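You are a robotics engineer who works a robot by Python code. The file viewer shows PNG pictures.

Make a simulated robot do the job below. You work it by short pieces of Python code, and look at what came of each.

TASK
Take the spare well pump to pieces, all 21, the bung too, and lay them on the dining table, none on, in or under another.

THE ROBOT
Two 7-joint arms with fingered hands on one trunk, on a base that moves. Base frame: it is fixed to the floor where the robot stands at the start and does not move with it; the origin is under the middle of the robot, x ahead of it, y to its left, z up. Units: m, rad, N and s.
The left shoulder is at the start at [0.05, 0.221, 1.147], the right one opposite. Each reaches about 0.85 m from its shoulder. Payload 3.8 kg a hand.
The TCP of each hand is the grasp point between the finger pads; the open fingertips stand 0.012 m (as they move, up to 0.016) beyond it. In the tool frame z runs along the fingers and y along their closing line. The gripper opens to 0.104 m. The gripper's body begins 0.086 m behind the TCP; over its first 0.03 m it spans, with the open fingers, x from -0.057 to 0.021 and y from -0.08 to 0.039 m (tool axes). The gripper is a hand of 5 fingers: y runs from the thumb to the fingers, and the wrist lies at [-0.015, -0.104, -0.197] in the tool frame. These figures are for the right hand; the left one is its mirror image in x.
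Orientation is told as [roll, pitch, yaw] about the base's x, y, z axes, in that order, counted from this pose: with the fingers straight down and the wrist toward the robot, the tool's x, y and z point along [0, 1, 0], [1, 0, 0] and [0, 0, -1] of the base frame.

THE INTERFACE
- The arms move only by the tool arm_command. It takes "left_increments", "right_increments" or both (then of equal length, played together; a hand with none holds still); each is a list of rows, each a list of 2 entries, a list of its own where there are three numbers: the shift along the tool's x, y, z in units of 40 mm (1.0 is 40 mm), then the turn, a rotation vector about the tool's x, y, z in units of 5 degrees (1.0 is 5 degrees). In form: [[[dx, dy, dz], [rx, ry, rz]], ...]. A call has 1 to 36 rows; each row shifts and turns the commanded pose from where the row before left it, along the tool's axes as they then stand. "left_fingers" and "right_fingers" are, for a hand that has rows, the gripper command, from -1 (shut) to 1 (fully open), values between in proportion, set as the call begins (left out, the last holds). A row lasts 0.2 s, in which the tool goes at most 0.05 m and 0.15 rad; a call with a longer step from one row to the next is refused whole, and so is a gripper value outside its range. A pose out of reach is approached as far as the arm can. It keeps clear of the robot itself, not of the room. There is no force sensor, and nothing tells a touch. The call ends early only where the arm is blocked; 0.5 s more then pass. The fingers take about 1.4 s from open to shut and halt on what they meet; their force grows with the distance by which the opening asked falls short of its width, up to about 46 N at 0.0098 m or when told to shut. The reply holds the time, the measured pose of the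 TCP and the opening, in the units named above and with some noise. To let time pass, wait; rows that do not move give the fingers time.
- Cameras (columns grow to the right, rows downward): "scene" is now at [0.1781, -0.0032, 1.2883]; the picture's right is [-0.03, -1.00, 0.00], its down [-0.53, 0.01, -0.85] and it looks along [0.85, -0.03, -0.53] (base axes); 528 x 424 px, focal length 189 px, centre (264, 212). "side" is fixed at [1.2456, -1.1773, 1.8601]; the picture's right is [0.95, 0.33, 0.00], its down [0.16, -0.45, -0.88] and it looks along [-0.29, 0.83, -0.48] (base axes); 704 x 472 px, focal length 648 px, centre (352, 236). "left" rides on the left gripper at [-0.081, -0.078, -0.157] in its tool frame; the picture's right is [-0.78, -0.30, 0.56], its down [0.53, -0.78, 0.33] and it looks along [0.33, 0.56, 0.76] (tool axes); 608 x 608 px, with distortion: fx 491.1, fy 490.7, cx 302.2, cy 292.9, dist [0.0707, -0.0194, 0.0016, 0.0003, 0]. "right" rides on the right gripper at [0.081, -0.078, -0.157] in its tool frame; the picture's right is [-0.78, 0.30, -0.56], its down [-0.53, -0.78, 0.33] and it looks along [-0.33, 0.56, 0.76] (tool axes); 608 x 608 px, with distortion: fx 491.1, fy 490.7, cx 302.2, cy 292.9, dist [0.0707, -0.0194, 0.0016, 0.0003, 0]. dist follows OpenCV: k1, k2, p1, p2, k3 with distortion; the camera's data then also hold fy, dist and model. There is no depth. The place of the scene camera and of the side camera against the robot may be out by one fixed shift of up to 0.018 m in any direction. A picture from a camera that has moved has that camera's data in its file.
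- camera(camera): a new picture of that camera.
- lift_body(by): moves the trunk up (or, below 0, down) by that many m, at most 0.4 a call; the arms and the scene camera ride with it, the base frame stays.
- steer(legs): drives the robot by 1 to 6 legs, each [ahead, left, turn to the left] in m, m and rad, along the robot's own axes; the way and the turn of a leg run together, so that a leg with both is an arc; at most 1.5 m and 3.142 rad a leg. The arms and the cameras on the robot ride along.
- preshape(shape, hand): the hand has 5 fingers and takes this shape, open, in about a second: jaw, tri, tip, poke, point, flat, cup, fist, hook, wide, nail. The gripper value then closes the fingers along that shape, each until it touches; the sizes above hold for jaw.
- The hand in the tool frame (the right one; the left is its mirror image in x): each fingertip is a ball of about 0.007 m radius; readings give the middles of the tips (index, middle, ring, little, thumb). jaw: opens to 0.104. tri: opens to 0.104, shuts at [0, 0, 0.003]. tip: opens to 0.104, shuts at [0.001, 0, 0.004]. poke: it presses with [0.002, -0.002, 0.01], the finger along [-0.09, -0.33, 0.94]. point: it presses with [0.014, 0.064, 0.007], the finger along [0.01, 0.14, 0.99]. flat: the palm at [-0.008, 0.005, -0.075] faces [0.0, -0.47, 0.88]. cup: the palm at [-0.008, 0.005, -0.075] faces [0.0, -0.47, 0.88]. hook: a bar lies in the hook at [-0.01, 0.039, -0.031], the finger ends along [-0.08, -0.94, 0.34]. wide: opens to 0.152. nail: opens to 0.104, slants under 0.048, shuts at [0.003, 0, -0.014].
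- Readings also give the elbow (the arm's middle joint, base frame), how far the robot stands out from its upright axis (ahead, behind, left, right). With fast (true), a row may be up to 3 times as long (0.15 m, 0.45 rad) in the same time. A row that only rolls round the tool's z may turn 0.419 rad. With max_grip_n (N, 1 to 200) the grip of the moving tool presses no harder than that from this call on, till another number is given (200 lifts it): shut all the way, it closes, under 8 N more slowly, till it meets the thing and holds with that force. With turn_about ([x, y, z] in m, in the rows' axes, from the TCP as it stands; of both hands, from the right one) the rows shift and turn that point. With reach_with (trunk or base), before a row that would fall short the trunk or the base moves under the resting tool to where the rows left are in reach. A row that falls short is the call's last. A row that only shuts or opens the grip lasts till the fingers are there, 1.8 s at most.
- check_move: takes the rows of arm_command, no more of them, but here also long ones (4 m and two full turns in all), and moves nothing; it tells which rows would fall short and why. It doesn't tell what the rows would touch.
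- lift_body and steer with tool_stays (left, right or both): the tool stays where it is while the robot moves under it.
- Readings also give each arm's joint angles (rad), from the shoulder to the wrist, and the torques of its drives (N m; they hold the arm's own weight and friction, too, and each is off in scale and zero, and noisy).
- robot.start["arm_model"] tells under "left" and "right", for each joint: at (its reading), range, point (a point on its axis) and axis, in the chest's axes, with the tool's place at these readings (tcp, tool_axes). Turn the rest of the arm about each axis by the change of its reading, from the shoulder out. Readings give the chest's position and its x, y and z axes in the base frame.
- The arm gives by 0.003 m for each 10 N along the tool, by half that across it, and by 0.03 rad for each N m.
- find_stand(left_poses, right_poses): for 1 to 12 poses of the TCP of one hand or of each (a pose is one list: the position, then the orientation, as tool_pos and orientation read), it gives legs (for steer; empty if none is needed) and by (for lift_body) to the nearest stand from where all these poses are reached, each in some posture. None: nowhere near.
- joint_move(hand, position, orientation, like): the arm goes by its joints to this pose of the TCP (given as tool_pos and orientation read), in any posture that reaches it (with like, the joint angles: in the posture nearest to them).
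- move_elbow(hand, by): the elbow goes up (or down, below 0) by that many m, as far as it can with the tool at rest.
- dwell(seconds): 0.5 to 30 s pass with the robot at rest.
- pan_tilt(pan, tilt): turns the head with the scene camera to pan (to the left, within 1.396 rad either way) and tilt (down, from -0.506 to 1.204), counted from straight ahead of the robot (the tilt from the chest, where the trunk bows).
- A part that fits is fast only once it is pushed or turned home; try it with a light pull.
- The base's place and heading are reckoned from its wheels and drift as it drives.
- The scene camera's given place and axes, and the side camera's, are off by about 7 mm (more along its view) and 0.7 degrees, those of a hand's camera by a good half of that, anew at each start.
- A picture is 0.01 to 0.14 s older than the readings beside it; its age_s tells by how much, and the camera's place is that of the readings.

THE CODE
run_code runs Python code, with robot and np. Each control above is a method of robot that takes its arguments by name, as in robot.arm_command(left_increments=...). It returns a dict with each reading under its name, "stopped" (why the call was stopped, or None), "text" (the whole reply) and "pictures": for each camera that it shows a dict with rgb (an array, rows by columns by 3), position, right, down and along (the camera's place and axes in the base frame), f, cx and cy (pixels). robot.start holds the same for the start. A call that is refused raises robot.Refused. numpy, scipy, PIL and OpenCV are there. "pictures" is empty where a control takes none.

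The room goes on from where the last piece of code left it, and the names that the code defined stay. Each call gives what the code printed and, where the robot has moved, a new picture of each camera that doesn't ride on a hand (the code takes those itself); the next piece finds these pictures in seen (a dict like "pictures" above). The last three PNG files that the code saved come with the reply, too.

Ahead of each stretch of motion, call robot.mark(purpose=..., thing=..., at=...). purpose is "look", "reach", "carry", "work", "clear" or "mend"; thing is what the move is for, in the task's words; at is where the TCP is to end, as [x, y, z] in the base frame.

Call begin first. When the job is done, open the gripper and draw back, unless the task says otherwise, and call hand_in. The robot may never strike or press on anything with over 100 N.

Request:
begin()

```text
The code runs in /workdir/runs/start0.
time: 0.0
left_tool_pos: [0.4124, 0.218, 1.2858]
left_orientation: [0.001, 0.001, -0.001]
left_gripper_width: 0.1036
left_shape: jaw
left_fingertips: [[-0.0072, 0.0578, 0.0026], [0.011, 0.0586, 0.0047], [0.028, 0.0596, 0.0003], [0.0435, 0.0565, -0.0193], [-0.0003, -0.0587, 0.0019]]
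left_joint angles: [2.147, 0.932, -0.979, 1.84, 1.557, -2.011, 0.867]
left_joint torques: [10.16, -2.92, 5.64, -1.66, -0.5, 0.48, 0.11]
left_elbow: [0.2217, 0.4407, 1.2433]
right_tool_pos: [0.4741, -0.1504, 1.2374]
right_orientation: [0.0, -0.001, 0.0]
right_gripper_width: 0.1037
right_shape: jaw
right_fingertips: [[0.0054, 0.0577, 0.0031], [-0.0117, 0.0592, 0.004], [-0.0276, 0.0588, -0.0002], [-0.0432, 0.0567, -0.0185], [0.0001, -0.0588, 0.0017]]
right_joint angles: [1.894, 0.691, -0.883, 1.799, -1.857, 2.0, -2.22]
right_joint torques: [12.94, -0.64, 6.23, -0.45, -0.5, -0.5, 0.06]
right_elbow: [0.283, -0.3891, 1.2109]
trunk travel left (down, up): [-0.225, 0.231]
robot x, y, heading: [-0.0016, 0.0013, 0.001]
stands out: [0.55, 0.316, 0.519, 0.469]
chest position: [0.0102, 0.0002, 1.1521]
chest axes: [[0.99, 0.0, -0.1411], [0.0, 1.0, 0.0], [0.1411, 0.0, 0.99]]
head pan, tilt: [-0.028, 0.422]
at 0 s; pictures: scene, side
```

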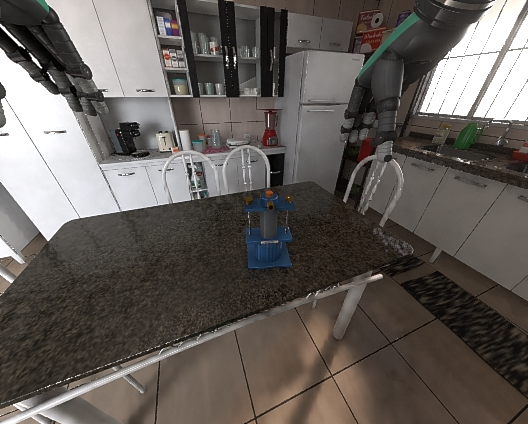

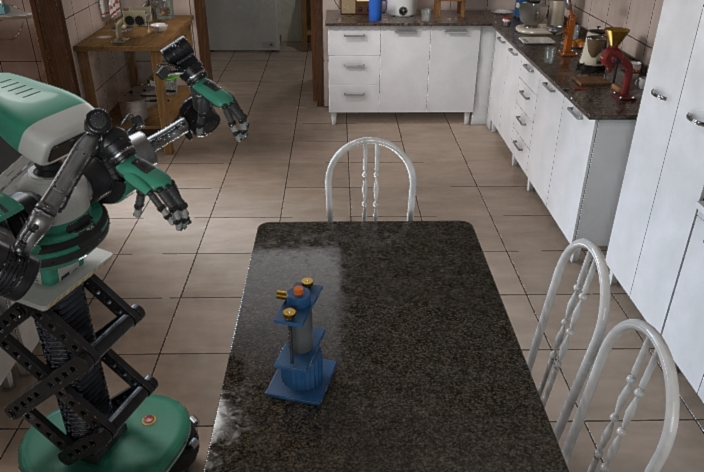

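```python
import numpy as np, cv2, json, os
from PIL import Image
st=robot.start
for k,v in st.items():
    if k not in ('pictures','text'): print(k, v)
print({k:{a:(b if a!='rgb' else b.shape) for a,b in v.items()} for k,v in st['pictures'].items()})
def crop(img,x0,y0,x1,y1,s,name):
    im=Image.fromarray(np.asarray(img)).crop((x0,y0,x1,y1)).resize((int((x1-x0)*s),int((y1-y0)*s)),Image.BICUBIC); im.save(name); return im
crop(st['pictures']['side']['rgb'],240,260,360,420,6,'a.png')
crop(st['pictures']['scene']['rgb'],225,175,315,285,8,'b.png')
print(os.listdir('.'))
```

```text
stopped None
time 0.0
left_tool_pos [0.4124, 0.218, 1.2858]
left_orientation [0.001, 0.001, -0.001]
left_gripper_width 0.1036
left_shape jaw
left_fingertips [[-0.0072, 0.0578, 0.0026], [0.011, 0.0586, 0.0047], [0.028, 0.0596, 0.0003], [0.0435, 0.0565, -0.0193], [-0.0003, -0.0587, 0.0019]]
left_joint angles [2.147, 0.932, -0.979, 1.84, 1.557, -2.011, 0.867]
left_joint torques [10.16, -2.92, 5.64, -1.66, -0.5, 0.48, 0.11]
left_elbow [0.2217, 0.4407, 1.2433]
right_tool_pos [0.4741, -0.1504, 1.2374]
right_orientation [0.0, -0.001, 0.0]
right_gripper_width 0.1037
right_shape jaw
right_fingertips [[0.0054, 0.0577, 0.0031], [-0.0117, 0.0592, 0.004], [-0.0276, 0.0588, -0.0002], [-0.0432, 0.0567, -0.0185], [0.0001, -0.0588, 0.0017]]
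right_joint angles [1.894, 0.691, -0.883, 1.799, -1.857, 2.0, -2.22]
right_joint torques [12.94, -0.64, 6.23, -0.45, -0.5, -0.5, 0.06]
right_elbow [0.283, -0.3891, 1.2109]
trunk travel left (down, up) [-0.225, 0.231]
robot x, y, heading [-0.0016, 0.0013, 0.001]
stands out [0.55, 0.316, 0.519, 0.469]
chest position [0.0102, 0.0002, 1.1521]
chest axes [[0.99, 0.0, -0.1411], [0.0, 1.0, 0.0], [0.1411, 0.0, 0.99]]
head pan, tilt [-0.028, 0.422]
arm_model {'left': {'at': [2.1471, 0.93131, -0.97913, 1.83905, 1.55683, -2.0101, 0.86743], 'range': [[-1.15192, 2.96706], [-0.40143, 2.56563], [-2.56563, 2.56563], [0.03491, 2.51327], [-2.86234, 2.86234], [-2.00713, 2.00713], [-3.00197, 3.00197]], 'point': [[0.0397, 0.152, 0.0002], [0.0397, 0.2211, 0.0002], [0.0835, 0.2914, 0.0287], [0.1933, 0.4407, 0.1198], [0.2214, 0.3873, 0.2106], [0.2465, 0.2333, 0.37], [0.2854, 0.2333, 0.3312]], 'axis': [[0.0, -1.0, 0.0], [-0.5451, 0.0, 0.8383], [-0.5003, -0.8024, -0.3254], [0.8277, -0.3328, -0.4519], [-0.1126, 0.6903, -0.7147], [-0.5382, -0.647, -0.5401], [-0.7081, -0.0005, 0.7062]], 'slides': [False, False, False, False, False, False, False], 'tcp': [0.3776, 0.2184, 0.1894], 'tool_axes': [[-0.0006, 1.0, 0.0001], [0.9901, 0.0005, 0.1405], [0.1405, 0.0002, -0.9901]]}, 'right': {'at': [1.89421, 0.69098, -0.88296, 1.79891, -1.85755, 2.0005, -2.21988], 'range': [[-1.15192, 2.96706], [-0.40143, 2.56563], [-2.56563, 2.56563], [0.03491, 2.51327], [-2.86234, 2.86234], [-2.00713, 2.00713], [-3.00197, 3.00197]], 'point': [[0.0397, -0.1521, 0.0002], [0.0397, -0.2211, 0.0002], [0.1037, -0.277, 0.0217], [0.2609, -0.3896, 0.0942], [0.2934, -0.328, 0.1781], [0.3141, -0.1665, 0.3305], [0.3531, -0.1665, 0.2917]], 'axis': [[0.0, -1.0, 0.0], [0.3181, 0.0, -0.9481], [0.7306, -0.6372, 0.2451], [-0.6293, -0.4893, 0.6038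], [0.0927, 0.7241, 0.6834], [-0.5622, 0.6046, -0.5643], [0.7085, 0.0, -0.7057]], 'slides': [False, False, False, False, False, False, False], 'tcp': [0.4453, -0.1515, 0.15], 'tool_axes': [[0.0001, 1.0, 0.0001], [0.99, -0.0001, 0.1411], [0.1411, 0.0001, -0.99]]}}
{'scene': {'position': array([ 0.1781, -0.0032,  1.2883]), 'right': array([-0.0277, -0.9996,  0.004 ]), 'down': array([-0.5338,  0.0114, -0.8456]), 'along': array([ 0.8452, -0.0255, -0.5339]), 'f': 188.7, 'cx': 264.0, 'cy': 212.0, 'age_s': 0.016, 'rgb': (424, 528, 3)}, 'right': {'position': array([ 0.3957, -0.0694,  1.395 ]), 'right': array([ 0.2984, -0.7759,  0.5559]), 'down': array([-0.7756, -0.5365, -0.3325]), 'along': array([ 0.5562, -0.3319, -0.7619]), 'f': 491.1, 'cx': 302.2, 'cy': 292.9, 'fy': 490.7, 'dist': array([ 0.0707, -0.0194,  0.0016,  0.0003,  0.    ]), 'model': 'radial', 'age_s': 0.022, 'rgb': (608, 608, 3)}, 'left': {'position': array([0.3346, 0.1382, 1.444 ]), 'right': array([-0.296 , -0.7759, -0.5571]), 'down': array([-0.7769,  0.5349, -0.3321]), 'along': array([ 0.5557,  0.3345, -0.7612]), 'f': 491.1, 'cx': 302.2, 'cy': 292.9, 'fy': 490.7, 'dist': array([ 0.0707, -0.0194,  0.0016,  0.0003,  0.    ]), 'model': 'radial', 'age_s': 0.045, 'rgb': (608, 608, 3)}, 'side': {'position': array([ 1.2456, -1.1773,  1.8601]), 'right': array([0.9452, 0.3266, 0.    ]), 'down': array([ 0.157 , -0.4543, -0.8769]), 'along': array([-0.2864,  0.8288, -0.4807]), 'f': 648.4, 'cx': 352.0, 'cy': 236.0, 'age_s': 0.044, 'rgb': (472, 704, 3)}}
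['now.json', '.link', '.new', 'a.png', '.mark', '.shown', 'printed.txt', 'pics', 'b.png']
at 0 s; pictures: a.png, b.png
```

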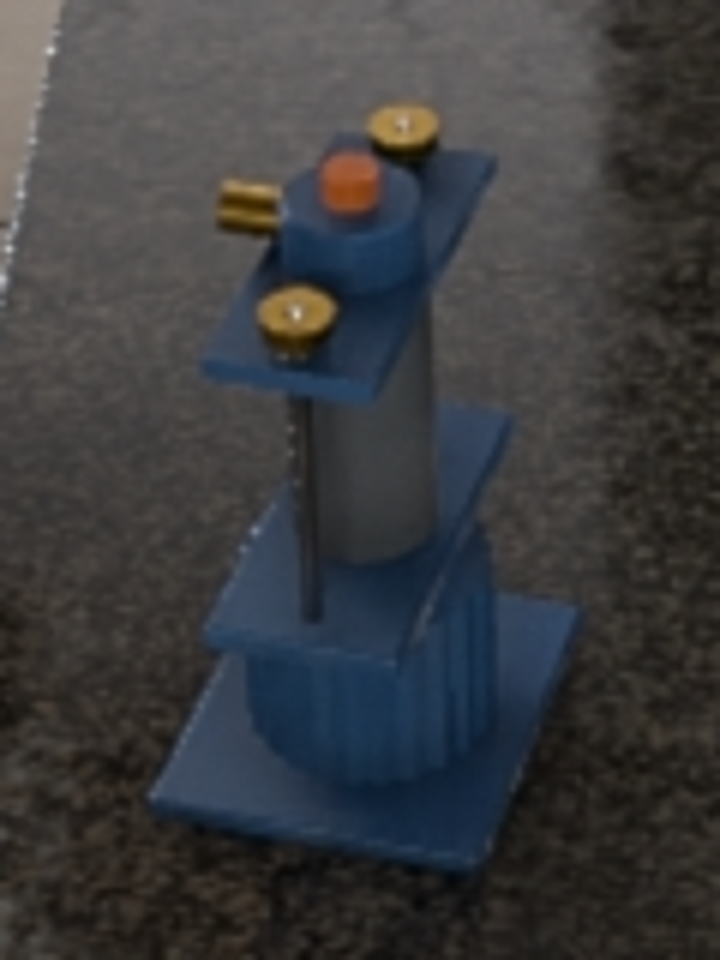

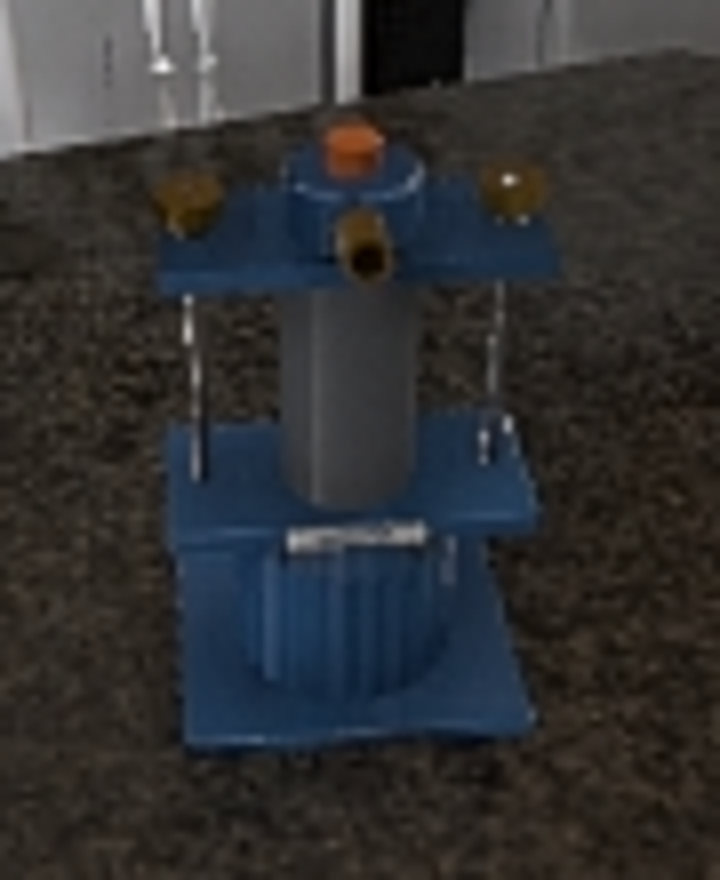

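```python
r=robot.camera(camera='right'); l=robot.camera(camera='left')
Image.fromarray(r['pictures']['right']['rgb']).resize((1216,1216),Image.BICUBIC).save('a.png')
Image.fromarray(l['pictures']['left']['rgb']).resize((1216,1216),Image.BICUBIC).save('b.png')
print(r['text'])
```

```text
taken
at 0 s; pictures: a.png, b.png
```

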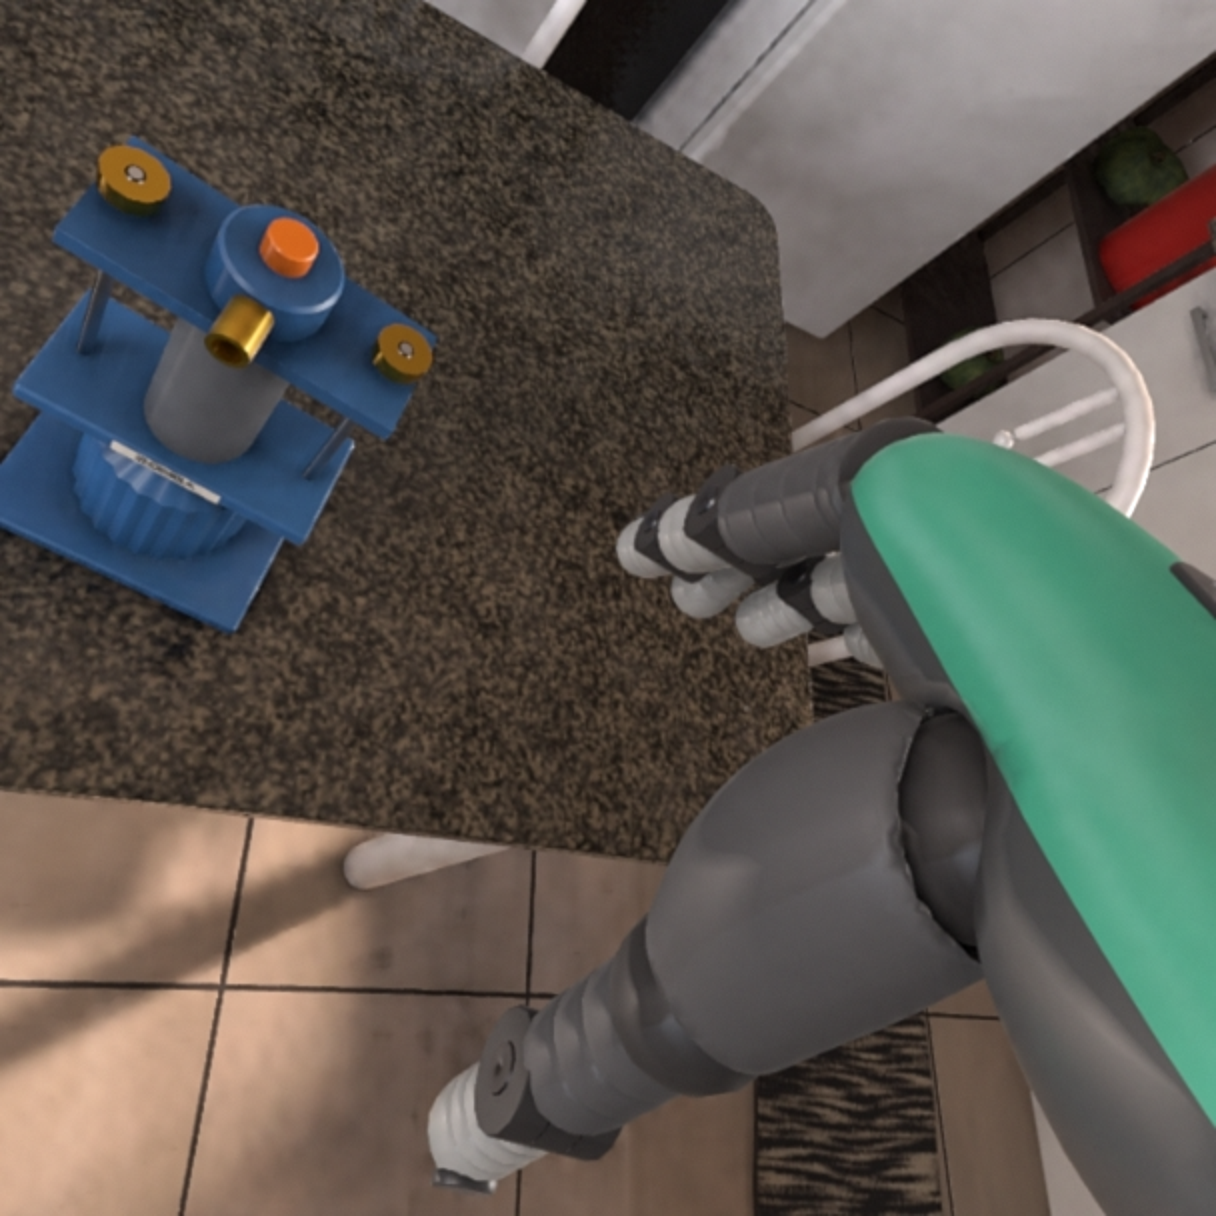

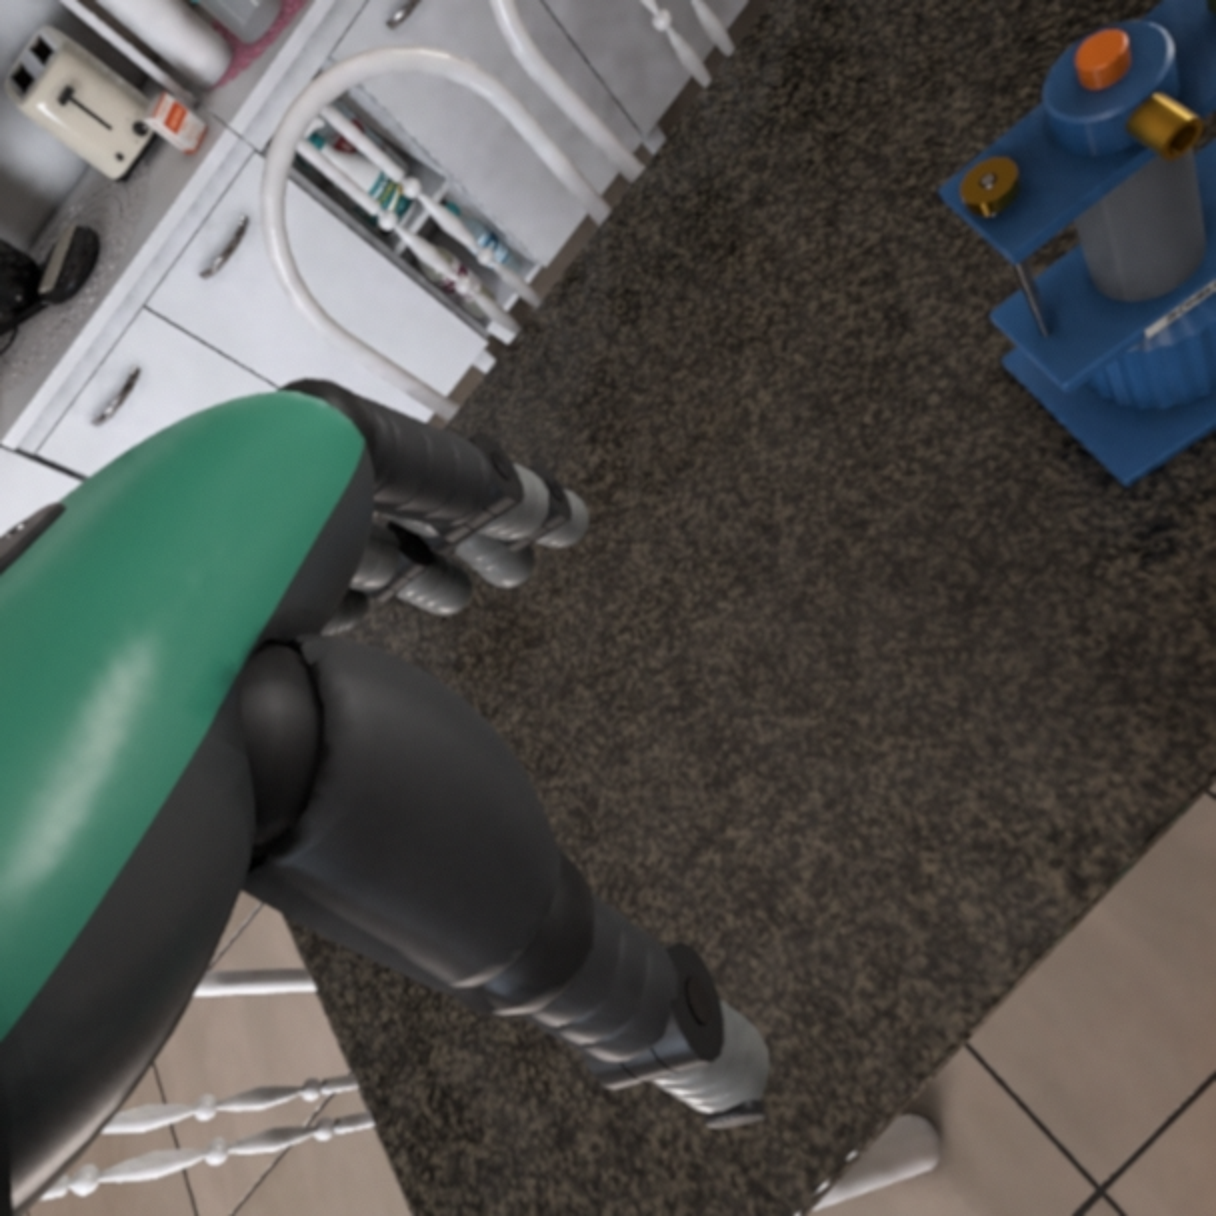

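```python
from scipy.spatial.transform import Rotation as Rot
from PIL import ImageDraw
def K(c): return np.array([[c['f'],0,c['cx']],[0,c.get('fy',c['f']),c['cy']],[0,0,1.]])
def Rc(c):
    M=np.array([c['right'],c['down'],c['along']],float); U,_,V=np.linalg.svd(M); return U@V
def proj(c,P):
    P=np.atleast_2d(np.asarray(P,float)); Q=(P-np.asarray(c['position']))@Rc(c).T
    uv,_=cv2.projectPoints(Q,np.zeros(3),np.zeros(3),K(c),np.asarray(c.get('dist',np.zeros(5)),float))
    return uv.reshape(-1,2)
def ray(c,u,v):
    x=cv2.undistortPoints(np.array([[[u,v]]],float),K(c),np.asarray(c.get('dist',np.zeros(5)),float)).ravel()
    d=Rc(c).T@np.array([x[0],x[1],1.]); return np.asarray(c['position'],float),d/np.linalg.norm(d)
def tri(obs):
    A=np.zeros((3,3));b=np.zeros(3);rs=[]
    for c,u,v in obs:
        o,d=ray(c,u,v);M=np.eye(3)-np.outer(d,d);A+=M;b+=M@o;rs.append((o,M))
    p=np.linalg.solve(A,b); return p,[round(float(np.linalg.norm(M@(p-o))),4) for o,M in rs]
def onz(c,u,v,z):
    o,d=ray(c,u,v); return o+d*(z-o[2])/d[2]
def zoom(c,x0,y0,x1,y1,s,name,pts=None,grid=10,gain=1.0,lines=None):
    a=np.asarray(c['rgb'] if isinstance(c,dict) else c).astype(np.float32)
    if gain!=1: a=255*(a/255)**(1/gain)
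    im=Image.fromarray(a.clip(0,255).astype(np.uint8)).crop((x0,y0,x1,y1)).resize((int((x1-x0)*s),int((y1-y0)*s)),Image.BICUBIC)
    d=ImageDraw.Draw(im)
    T=lambda u,v:((u-x0+.5)*s,(v-y0+.5)*s)
    if grid:
        for u in range((x0//grid+1)*grid,x1,grid):
            X,_=T(u,0); d.line([X,0,X,8],fill='yellow'); d.text((X+2,8),str(u),fill='yellow')
        for v in range((y0//grid+1)*grid,y1,grid):
            _,Y=T(0,v); d.line([0,Y,8,Y],fill='yellow'); d.text((10,Y-5),str(v),fill='yellow')
    if pts is not None:
        for u,v in pts:
            X,Y=T(u,v); d.ellipse([X-2,Y-2,X+2,Y+2],fill='red')
    if lines is not None:
        for L in lines:
            d.line([T(u,v) for u,v in L],fill=(0,255,0))
    im.save(name); return im
R0=r['pictures']['right'];L0=l['pictures']['left'];S0=st['pictures']['side'];C0=st['pictures']['scene']
zoom(R0,0,55,230,325,5,'a.png',gain=1.3,grid=20)
zoom(L0,450,0,608,250,5,'b.png',gain=1.3,grid=20)
```

```text
at 0 s; pictures: a.png, b.png
```

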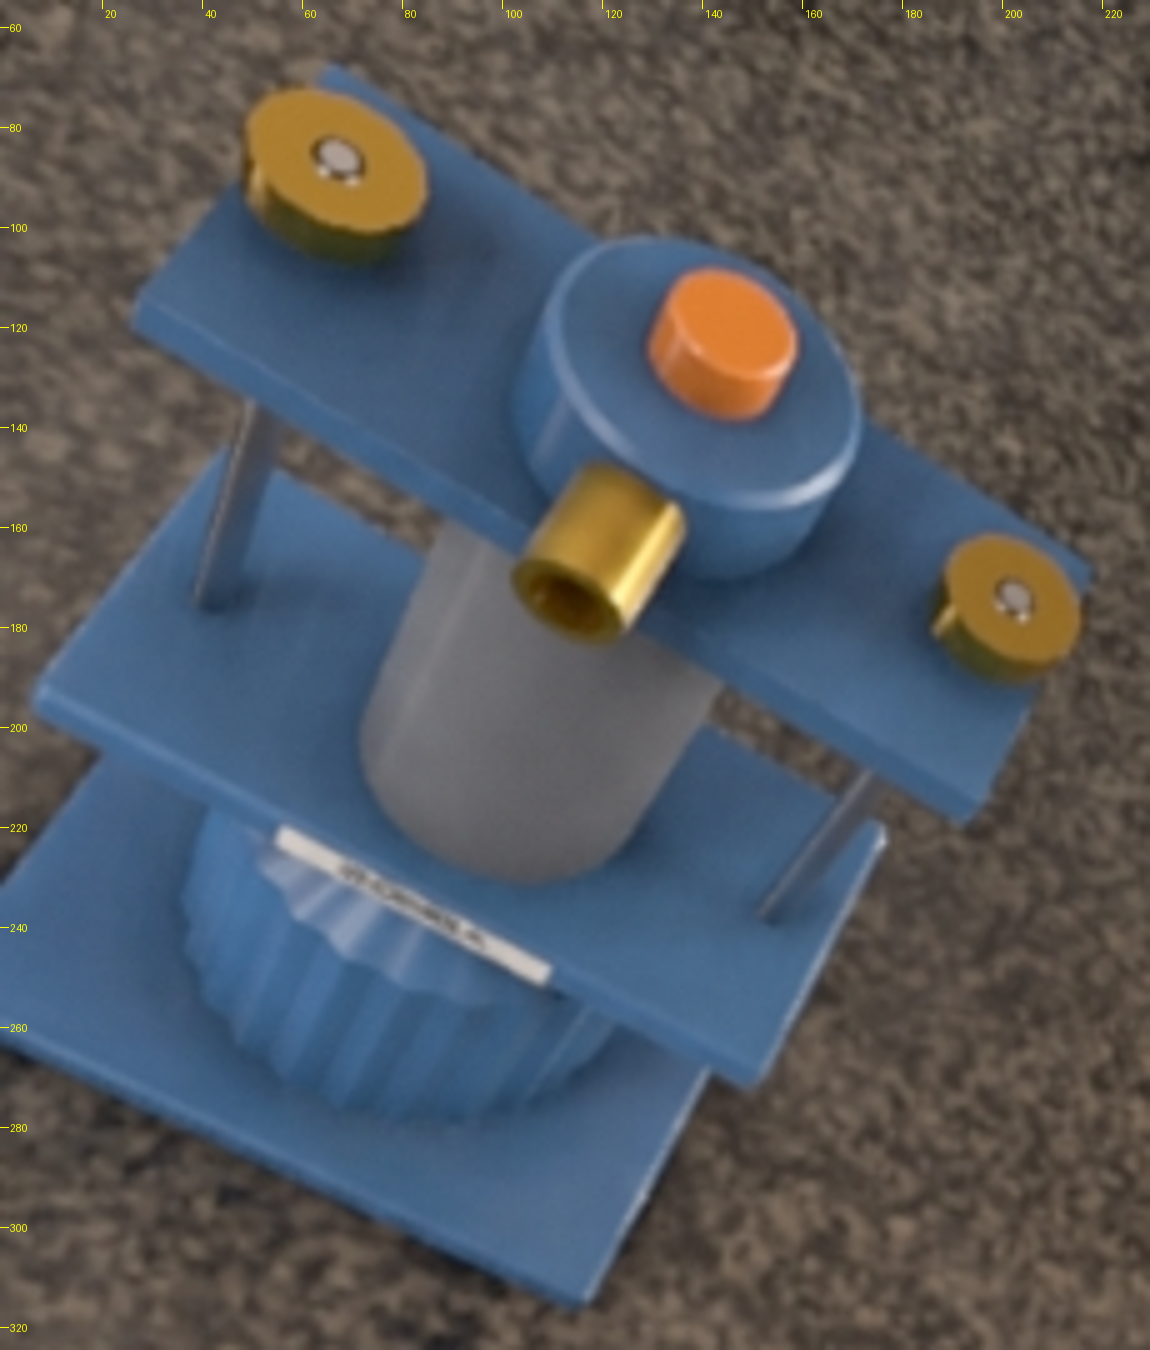

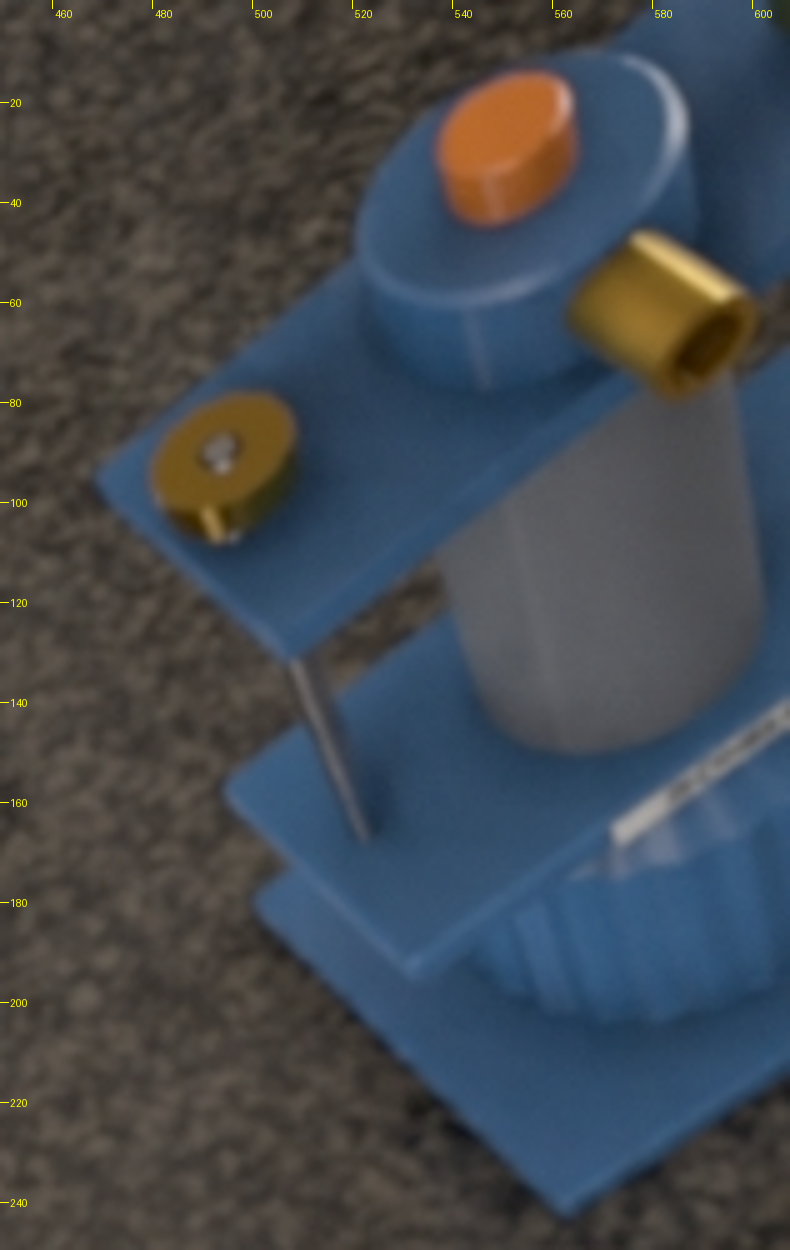

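```python
np.set_printoptions(precision=4,suppress=True,linewidth=160)
F={'nutL':dict(R=(67.3,86.1),L=(493.5,89.5),S=(306.7,280.2),C=(248,198.3)),
'nutR':dict(R=(202.3,173.9),S=(288.8,311.7),C=(288.5,196.8)),
'bung':dict(R=(145.7,119.1),L=(550.5,23.9),S=(298,287.5),C=(268.8,191.8)),
'headNL':dict(R=(26.9,115.5),L=(506.1,129.1)),
'headFL':dict(R=(65.5,67.5),L=(468.9,94.7),S=(322.2,285.3)),
'headNR':dict(R=(193.5,214.5),S=(273.3,319.8)),
'headFR':dict(R=(217,168.5),S=(302.2,324.5)),
'flNL':dict(R=(7.5,192.1),L=(531.5,191.9)),
'flNR':dict(R=(150.5,268),S=(274,364.7)),
'flFR':dict(R=(175.5,220),S=(306.2,369)),
'rodL':dict(R=(41.9,175.5),L=(522.7,167.1)),
'rodR':dict(R=(153,237.5),S=(291.7,362.8)),
'baseNR':dict(R=(116.5,313.5),S=(264.8,392.3),C=(291.2,264.4)),
'baseNL':dict(L=(562.5,240.5),C=(247.8,267)),
'baseFL':dict(L=(500.5,180),S=(336.7,360.3)),
}
CM=dict(R=R0,L=L0,S=S0,C=C0)
for k,o in F.items():
    print(k,*tri([(CM[c],*uv) for c,uv in o.items()]))
    if 'R' in o and 'L' in o and len(o)>2: print('    RL',*tri([(CM[c],*o[c]) for c in 'RL']))
    if 'R' in o and 'S' in o and len(o)>2: print('    RS',*tri([(CM[c],*o[c]) for c in 'RS']))
zoom(S0,180,200,600,472,3,'a.png',gain=1.3,grid=20)
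zoom(C0,0,150,440,424,3,'b.png',gain=1.3,grid=20)
```

```text
nutL [0.7143 0.0391 1.0112] [0.0012, 0.0116, 0.0049, 0.0107]
    RL [0.7279 0.0437 1.0028] [0.0044, 0.0044]
    RS [0.7111 0.0379 1.0144] [0.0016, 0.0016]
nutR [ 0.7214 -0.0945  1.009 ] [0.0057, 0.002, 0.007]
    RS [ 0.7226 -0.0928  1.0123] [0.0023, 0.0023]
bung [ 0.7198 -0.0265  1.0311] [0.0016, 0.0112, 0.0046, 0.0114]
    RL [ 0.7332 -0.0235  1.0236] [0.004, 0.004]
    RS [ 0.7167 -0.0266  1.0343] [0.0015, 0.0015]
headNL [0.692  0.055  0.9814] [0.0045, 0.0045]
headFL [0.7466 0.0582 0.9965] [0.003, 0.0081, 0.0053]
    RL [0.7608 0.0608 0.984 ] [0.0044, 0.0044]
    RS [0.7437 0.0549 0.9957] [0.001, 0.001]
headNR [ 0.6904 -0.1076  0.9926] [0.0026, 0.0026]
headFR [ 0.7583 -0.1031  0.9924] [0.0018, 0.0018]
flNL [0.6892 0.0558 0.8497] [0.0058, 0.0058]
flNR [ 0.6856 -0.1099  0.8636] [0.003, 0.003]
flFR [ 0.7627 -0.1032  0.8654] [0.001, 0.001]
rodL [0.7334 0.0443 0.8421] [0.0052, 0.0052]
rodR [ 0.7224 -0.0929  0.8653] [0.0019, 0.0019]
baseNR [ 0.6537 -0.1128  0.7677] [0.0055, 0.0013, 0.0058]
    RS [ 0.6555 -0.1114  0.7702] [0.0026, 0.0026]
baseNL [0.6819 0.0458 0.7176] [0.003, 0.003]
baseFL [0.7822 0.0625 0.7717] [0.0079, 0.0079]
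at 0 s; pictures: a.png, b.png
```

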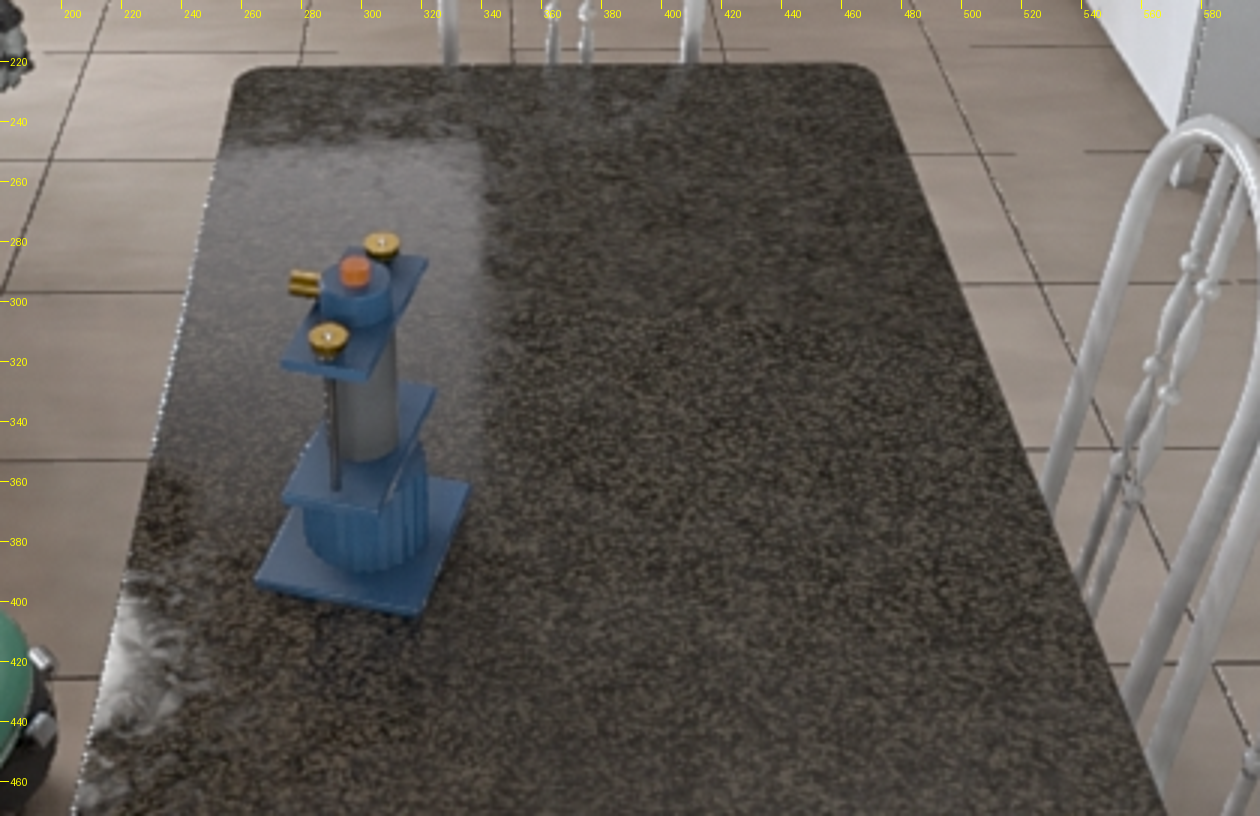

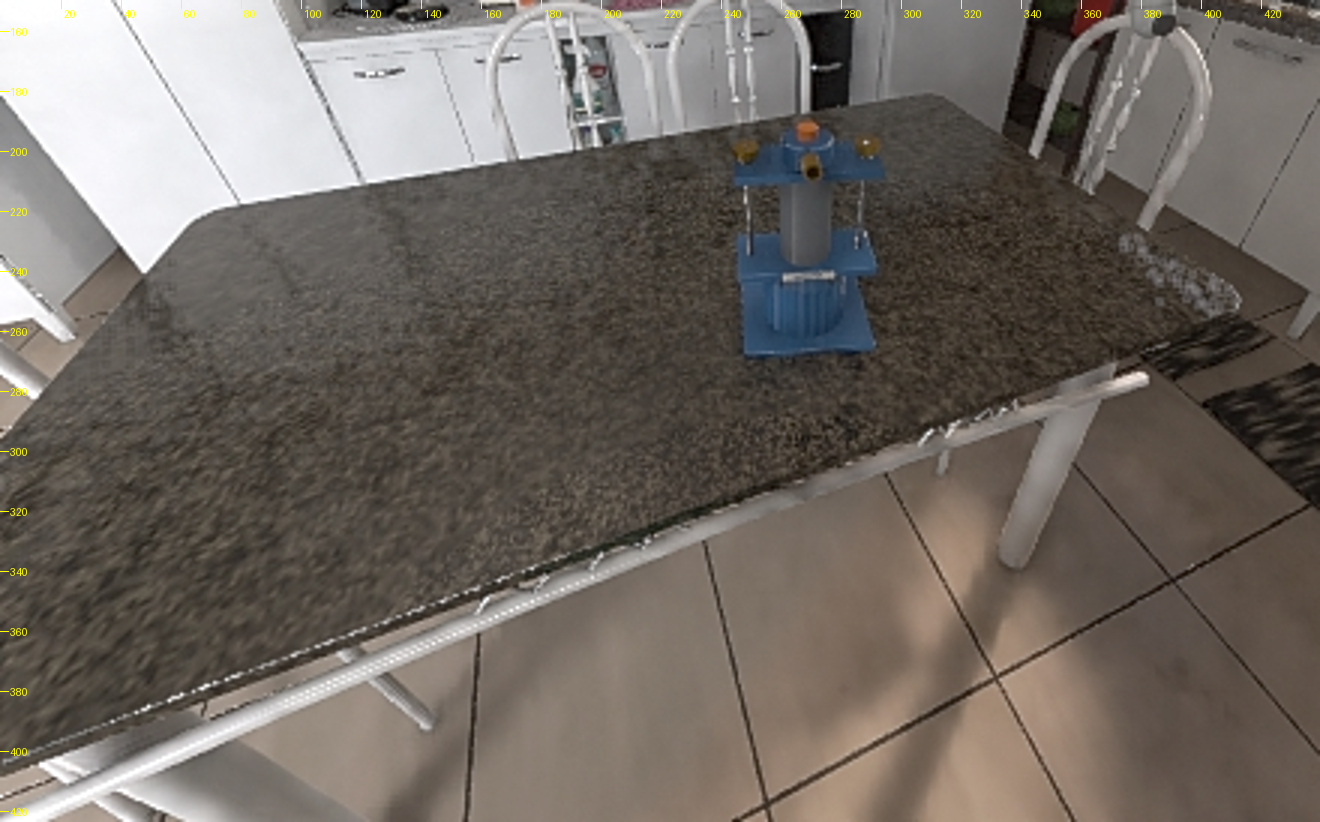

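```python
zt=0.76
for nm,c,pts in [('side',S0,[(257,227),(205,465),(230,350),(262,222),(468,221),(473,226),(567,468)]),('scene',C0,[(10,401),(160,343),(380,267),(413,252),(312,181),(68,221),(0,296)]),('right',R0,[(0,395),(330,429),(404,350),(386,108),(215,0)]),('left',L0,[(607,385),(405,607),(205,607),(150,455),(380,0)])]:
    print(nm); 
    for p in pts: print('   ',p,onz(c,*p,zt))
# robot base outline from side camera
for p in [(198,425),(190,410),(150,396),(195,450),(18,455)]:
    print('base',p,onz(S0,*p,0.2),onz(S0,*p,0.1))
AM=st['arm_model']
def fk(side,q,full=False):
    m=AM[side]; T=np.eye(4); axs=[];pts=[]
    for i in range(7):
        a=np.array(m['axis'][i]);a=a/np.linalg.norm(a);p=np.array(m['point'][i])
        axs.append(T[:3,:3]@a);pts.append(T[:3,:3]@p+T[:3,3])
        Rr=Rot.from_rotvec(a*(q[i]-m['at'][i])).as_matrix();Ti=np.eye(4);Ti[:3,:3]=Rr;Ti[:3,3]=p-Rr@p;T=T@Ti
    P=T[:3,:3]@np.array(m['tcp'])+T[:3,3];Rt=T[:3,:3]@np.array(m['tool_axes']).T
    return (P,Rt,np.array(axs),np.array(pts)) if full else (P,Rt)
Rbase=np.array([[0,1,0],[1,0,0],[0,0,-1.]]).T
def ori2R(o): return Rot.from_euler('xyz',o).as_matrix()@Rbase
def R2ori(Rm): return Rot.from_matrix(Rm@Rbase.T).as_euler('xyz')
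Ch=np.array(st['chest axes']).T;cp=np.array(st['chest position'])
for s in ['left','right']:
    P,Rt=fk(s,st[s+'_joint angles']);print(Ch@P+cp,R2ori(Ch@Rt))
print(robot.find_stand(right_poses=[[0.72,-0.094,1.007,0,0,y] for y in (-0.8,0,0.8,1.57)]))
```

```text
side
    (257, 227) [0.2428 0.6713 0.76  ]
    (205, 465) [ 0.6259 -0.3501  0.76  ]
    (230, 350) [0.489 0.014 0.76 ]
    (262, 222) [0.2426 0.7127 0.76  ]
    (468, 221) [0.9566 0.9678 0.76  ]
    (473, 226) [0.9808 0.9345 0.76  ]
    (567, 468) [ 1.3608 -0.1047  0.76  ]
scene
    (10, 401) [0.3107 0.5042 0.76  ]
    (160, 343) [0.4085 0.2477 0.76  ]
    (380, 267) [ 0.6349 -0.4356  0.76  ]
    (413, 252) [ 0.7066 -0.6077  0.76  ]
    (312, 181) [ 1.4196 -0.3809  0.76  ]
    (68, 221) [0.9531 0.9224 0.76  ]
    (0, 296) [0.5509 0.7917 0.76  ]
right
    (0, 395) [ 0.516  -0.0556  0.76  ]
    (330, 429) [ 0.6732 -0.4736  0.76  ]
    (404, 350) [ 0.8847 -0.5826  0.76  ]
    (386, 108) [ 1.4419 -0.3761  0.76  ]
    (215, 0) [1.3117 0.0423 0.76  ]
left
    (607, 385) [0.4733 0.1162 0.76  ]
    (405, 607) [0.3426 0.4604 0.76  ]
    (205, 607) [0.4376 0.7873 0.76  ]
    (150, 455) [0.7195 0.868  0.76  ]
    (380, 0) [1.3442 0.0349 0.76  ]
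base (198, 425) [0.1969 0.2179 0.2   ] [0.1337 0.302  0.1   ]
base (190, 410) [0.1317 0.2725 0.2   ] [0.0646 0.3598 0.1   ]
base (150, 396) [-0.0454  0.2872  0.2   ] [-0.1232  0.3755  0.1   ]
base (195, 450) [0.2466 0.1157 0.2   ] [0.1864 0.1935 0.1   ]
base (18, 455) [-0.2935 -0.0936  0.2   ] [-0.3862 -0.0283  0.1   ]
[0.4105 0.2189 1.2861] [0.0013 0.001  0.0005]
[ 0.4722 -0.1512  1.2377] [0.0004 0.0003 0.0006]
{'stopped': None, 'text': 'legs: [[0.225, 0.0, 0.0]]\nby: 0.0', 'legs': [[0.225, 0.0, 0.0]], 'by': 0.0, 'pictures': {}}
at 0 s; pictures: scene, side
```

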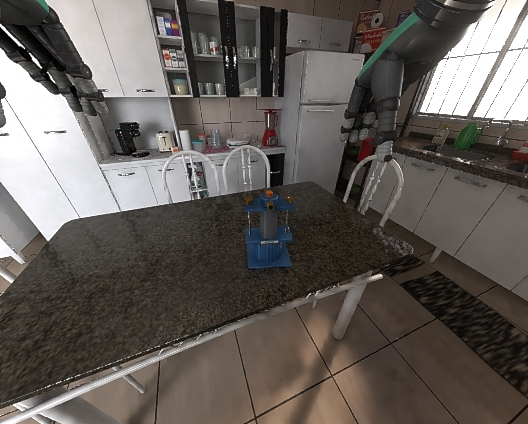

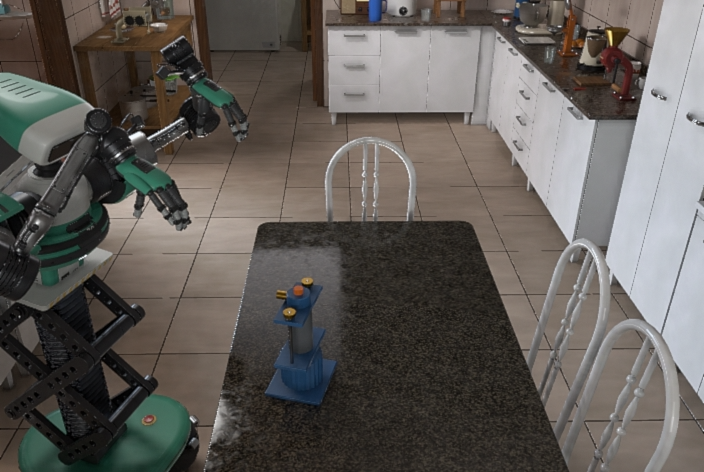

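```python
def ik(side,P,Rm,q0,iters=60,qref=None,w=0.15):
    q=np.array(q0,float);rg=np.array(AM[side]['range']);lo=rg[:,0]+0.03;hi=rg[:,1]-0.03;mid=(lo+hi)/2;hf=(hi-lo)/2
    for it in range(iters):
        p,Rt,ax,pt=fk(side,q,True)
        e=np.r_[P-p,0.3*Rot.from_matrix(Rm@Rt.T).as_rotvec()]
        J=np.vstack([np.cross(ax,p-pt).T,0.3*ax.T])
        Ji=J.T@np.linalg.inv(J@J.T+1e-4*np.eye(6))
        g=-((q-mid)/hf)**5*w if it<iters-12 else np.zeros(7)
        dq=Ji@e+(np.eye(7)-Ji@J)@g
        n=np.abs(dq).max()
        if n>0.3:dq*=0.3/n
        q=np.clip(q+dq,lo,hi)
    p,Rt=fk(side,q);return q,np.linalg.norm(P-p)+0.3*np.linalg.norm(Rot.from_matrix(Rm@Rt.T).as_rotvec())
def yawrange(side,Prel,lift,y0):
    c=cp+[0,0,lift];P=Ch.T@(np.array(Prel)-c)
    q,e=ik(side,P,Ch.T@ori2R([0,0,y0]),AM[side]['at'],120)
    if e>0.003: return None
    out=[]
    for sg in(-1,1):
        qq=q.copy();y=y0
        while abs(y)<4.5:
            q2,e=ik(side,P,Ch.T@ori2R([0,0,y+sg*0.15]),qq,22)
            if e>0.003:break
            qq=q2;y+=sg*0.15
        out.append((round(np.degrees(y)),np.round(qq,1).tolist()))
    return out
for lift in (0,0.1,0.2):
  for x in (0.45,0.52):
    for y in (-0.066,0.066):
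        print(lift,x,y,yawrange('right',[x,y,1.01],lift,0.5))
zoom(S0,0,30,260,472,3,'a.png',gain=1.6,grid=20)
```

```text
0 0.45 -0.066 [(-264, [1.9, 0.8, -1.7, 1.8, -1.0, 1.1, 2.3]), (54, [1.8, 1.0, -1.5, 2.1, -1.6, 1.1, -2.9])]
0 0.45 0.066 [(-100, [2.2, -0.3, -2.0, 1.0, -1.0, 2.0, -0.3]), (63, [1.9, 0.5, -1.6, 1.9, -1.6, 1.0, -2.9])]
0 0.52 -0.066 [(-109, [2.2, 0.0, -2.1, 1.1, -1.1, 2.0, -0.4]), (46, [1.8, 0.8, -1.5, 1.9, -1.6, 1.0, -2.9])]
0 0.52 0.066 [(-83, [2.1, -0.3, -2.0, 0.8, -1.4, 2.0, -0.7]), (54, [1.9, 0.4, -1.6, 1.6, -1.6, 1.0, -2.9])]
0.1 0.45 -0.066 [(-264, [1.7, 0.8, -1.6, 1.8, -1.1, 1.0, 2.3]), (54, [1.7, 1.0, -1.7, 2.1, -1.8, 0.8, -2.9])]
0.1 0.45 0.066 [(-264, [1.8, 0.5, -1.7, 1.6, -1.1, 0.9, 2.5]), (63, [1.8, 0.5, -1.8, 1.9, -1.7, 0.8, -2.8])]
0.1 0.52 -0.066 [(-143, [1.8, -0.0, -2.0, 0.8, -1.1, 2.0, 0.1]), (46, [1.7, 0.8, -1.7, 1.9, -1.8, 0.8, -2.8])]
0.1 0.52 0.066 [(-92, [1.8, -0.4, -1.9, 0.7, -1.5, 1.9, -0.6]), (54, [1.8, 0.4, -1.8, 1.6, -1.7, 0.8, -2.8])]
0.2 0.45 -0.066 [(-264, [1.4, 0.8, -1.6, 1.7, -1.3, 0.9, 2.2]), (54, [1.6, 0.9, -1.9, 2.0, -2.0, 0.6, -2.8])]
0.2 0.45 0.066 [(-264, [1.5, 0.4, -1.6, 1.5, -1.4, 0.9, 2.4]), (63, [1.7, 0.4, -2.0, 1.8, -1.9, 0.5, -2.7])]
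0.2 0.52 -0.066 [(-264, [1.4, 0.6, -1.6, 1.4, -1.2, 1.0, 2.0]), (46, [1.7, 0.8, -1.9, 1.8, -2.0, 0.6, -2.7])]
0.2 0.52 0.066 [(-83, [1.6, -0.4, -1.9, 0.7, -1.8, 1.8, -0.6]), (54, [1.7, 0.4, -1.9, 1.6, -1.9, 0.6, -2.7])]
at 0 s; pictures: a.png
```

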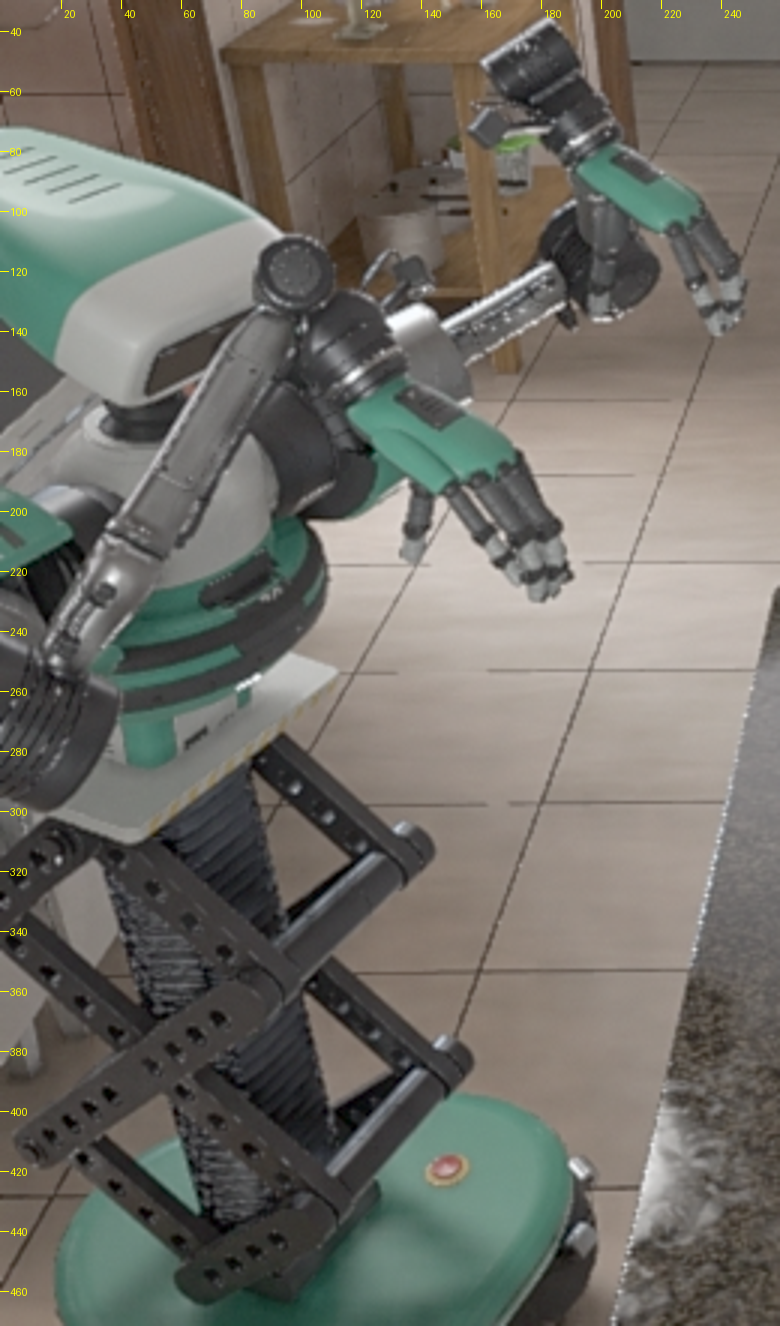

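```python
from scipy.optimize import least_squares
def sym(c,a,b):
    f=lambda x:np.r_[proj(c,[x[0],-x[1],x[2]])[0]-a,proj(c,[x[0],x[1],x[2]])[0]-b]
    s=least_squares(f,[0.2,0.1,0.6]);return s.x,s.fun
print(sym(S0,(92,346),(139,313)),sym(S0,(110,422),(152,384)),sym(S0,(45,309),(112,255)))
def circ(c,P,rad,n=24):
    o=np.asarray(c['position']);d=P-o;d/=np.linalg.norm(d);a=np.cross(d,[0.3,0.2,1]);a/=np.linalg.norm(a);b=np.cross(d,a)
    t=np.linspace(0,2*np.pi,n);return proj(c,P+rad*(np.outer(np.cos(t),a)+np.outer(np.sin(t),b)))
def tips(rd,s): return np.array(rd[s+'_tool_pos'])+np.array(rd[s+'_fingertips'])@ori2R(rd[s+'_orientation']).T
zoom(R0,190,230,450,608,3,'a.png',gain=1.3,grid=20,lines=[circ(R0,p,0.007) for p in tips(st,'right')])
zoom(L0,150,210,420,608,3,'b.png',gain=1.3,grid=20,lines=[circ(L0,p,0.007) for p in tips(st,'left')])
for lift in (0,0.1):
    print('left',lift,yawrange('left',[0.48,0.066,1.01],lift,-0.3))
    print('right',lift,yawrange('right',[0.46,-0.066,1.01],lift,0.3))
```

```text
(array([0.137 , 0.0941, 0.7546]), array([ 2.3507,  2.5775, -2.5607, -2.8078])) (array([0.1351, 0.0942, 0.4795]), array([ 1.9202,  1.7519, -2.0796, -1.8974])) (array([0.0506, 0.1392, 0.8972]), array([-0.7084, -0.9332,  0.8065,  1.0625]))
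left 0 [(-163, [1.8, 0.3, -1.5, 1.1, 2.2, -2.0, -1.9]), (112, [2.3, 0.1, -2.2, 1.3, 2.1, -1.9, 2.9])]
right 0 [(-258, [1.9, 0.8, -1.7, 1.7, -0.9, 1.2, 2.2]), (52, [1.8, 0.9, -1.5, 2.1, -1.6, 1.0, -2.9])]
left 0.1 [(-223, [1.8, 0.1, -1.9, 1.2, 1.9, -2.0, -2.9]), (103, [2.0, 0.1, -2.1, 1.4, 1.9, -1.8, 2.9])]
right 0.1 [(-258, [1.7, 0.8, -1.6, 1.7, -1.1, 1.1, 2.1]), (52, [1.7, 0.9, -1.7, 2.1, -1.8, 0.8, -2.8])]
at 0 s; pictures: a.png, b.png
```

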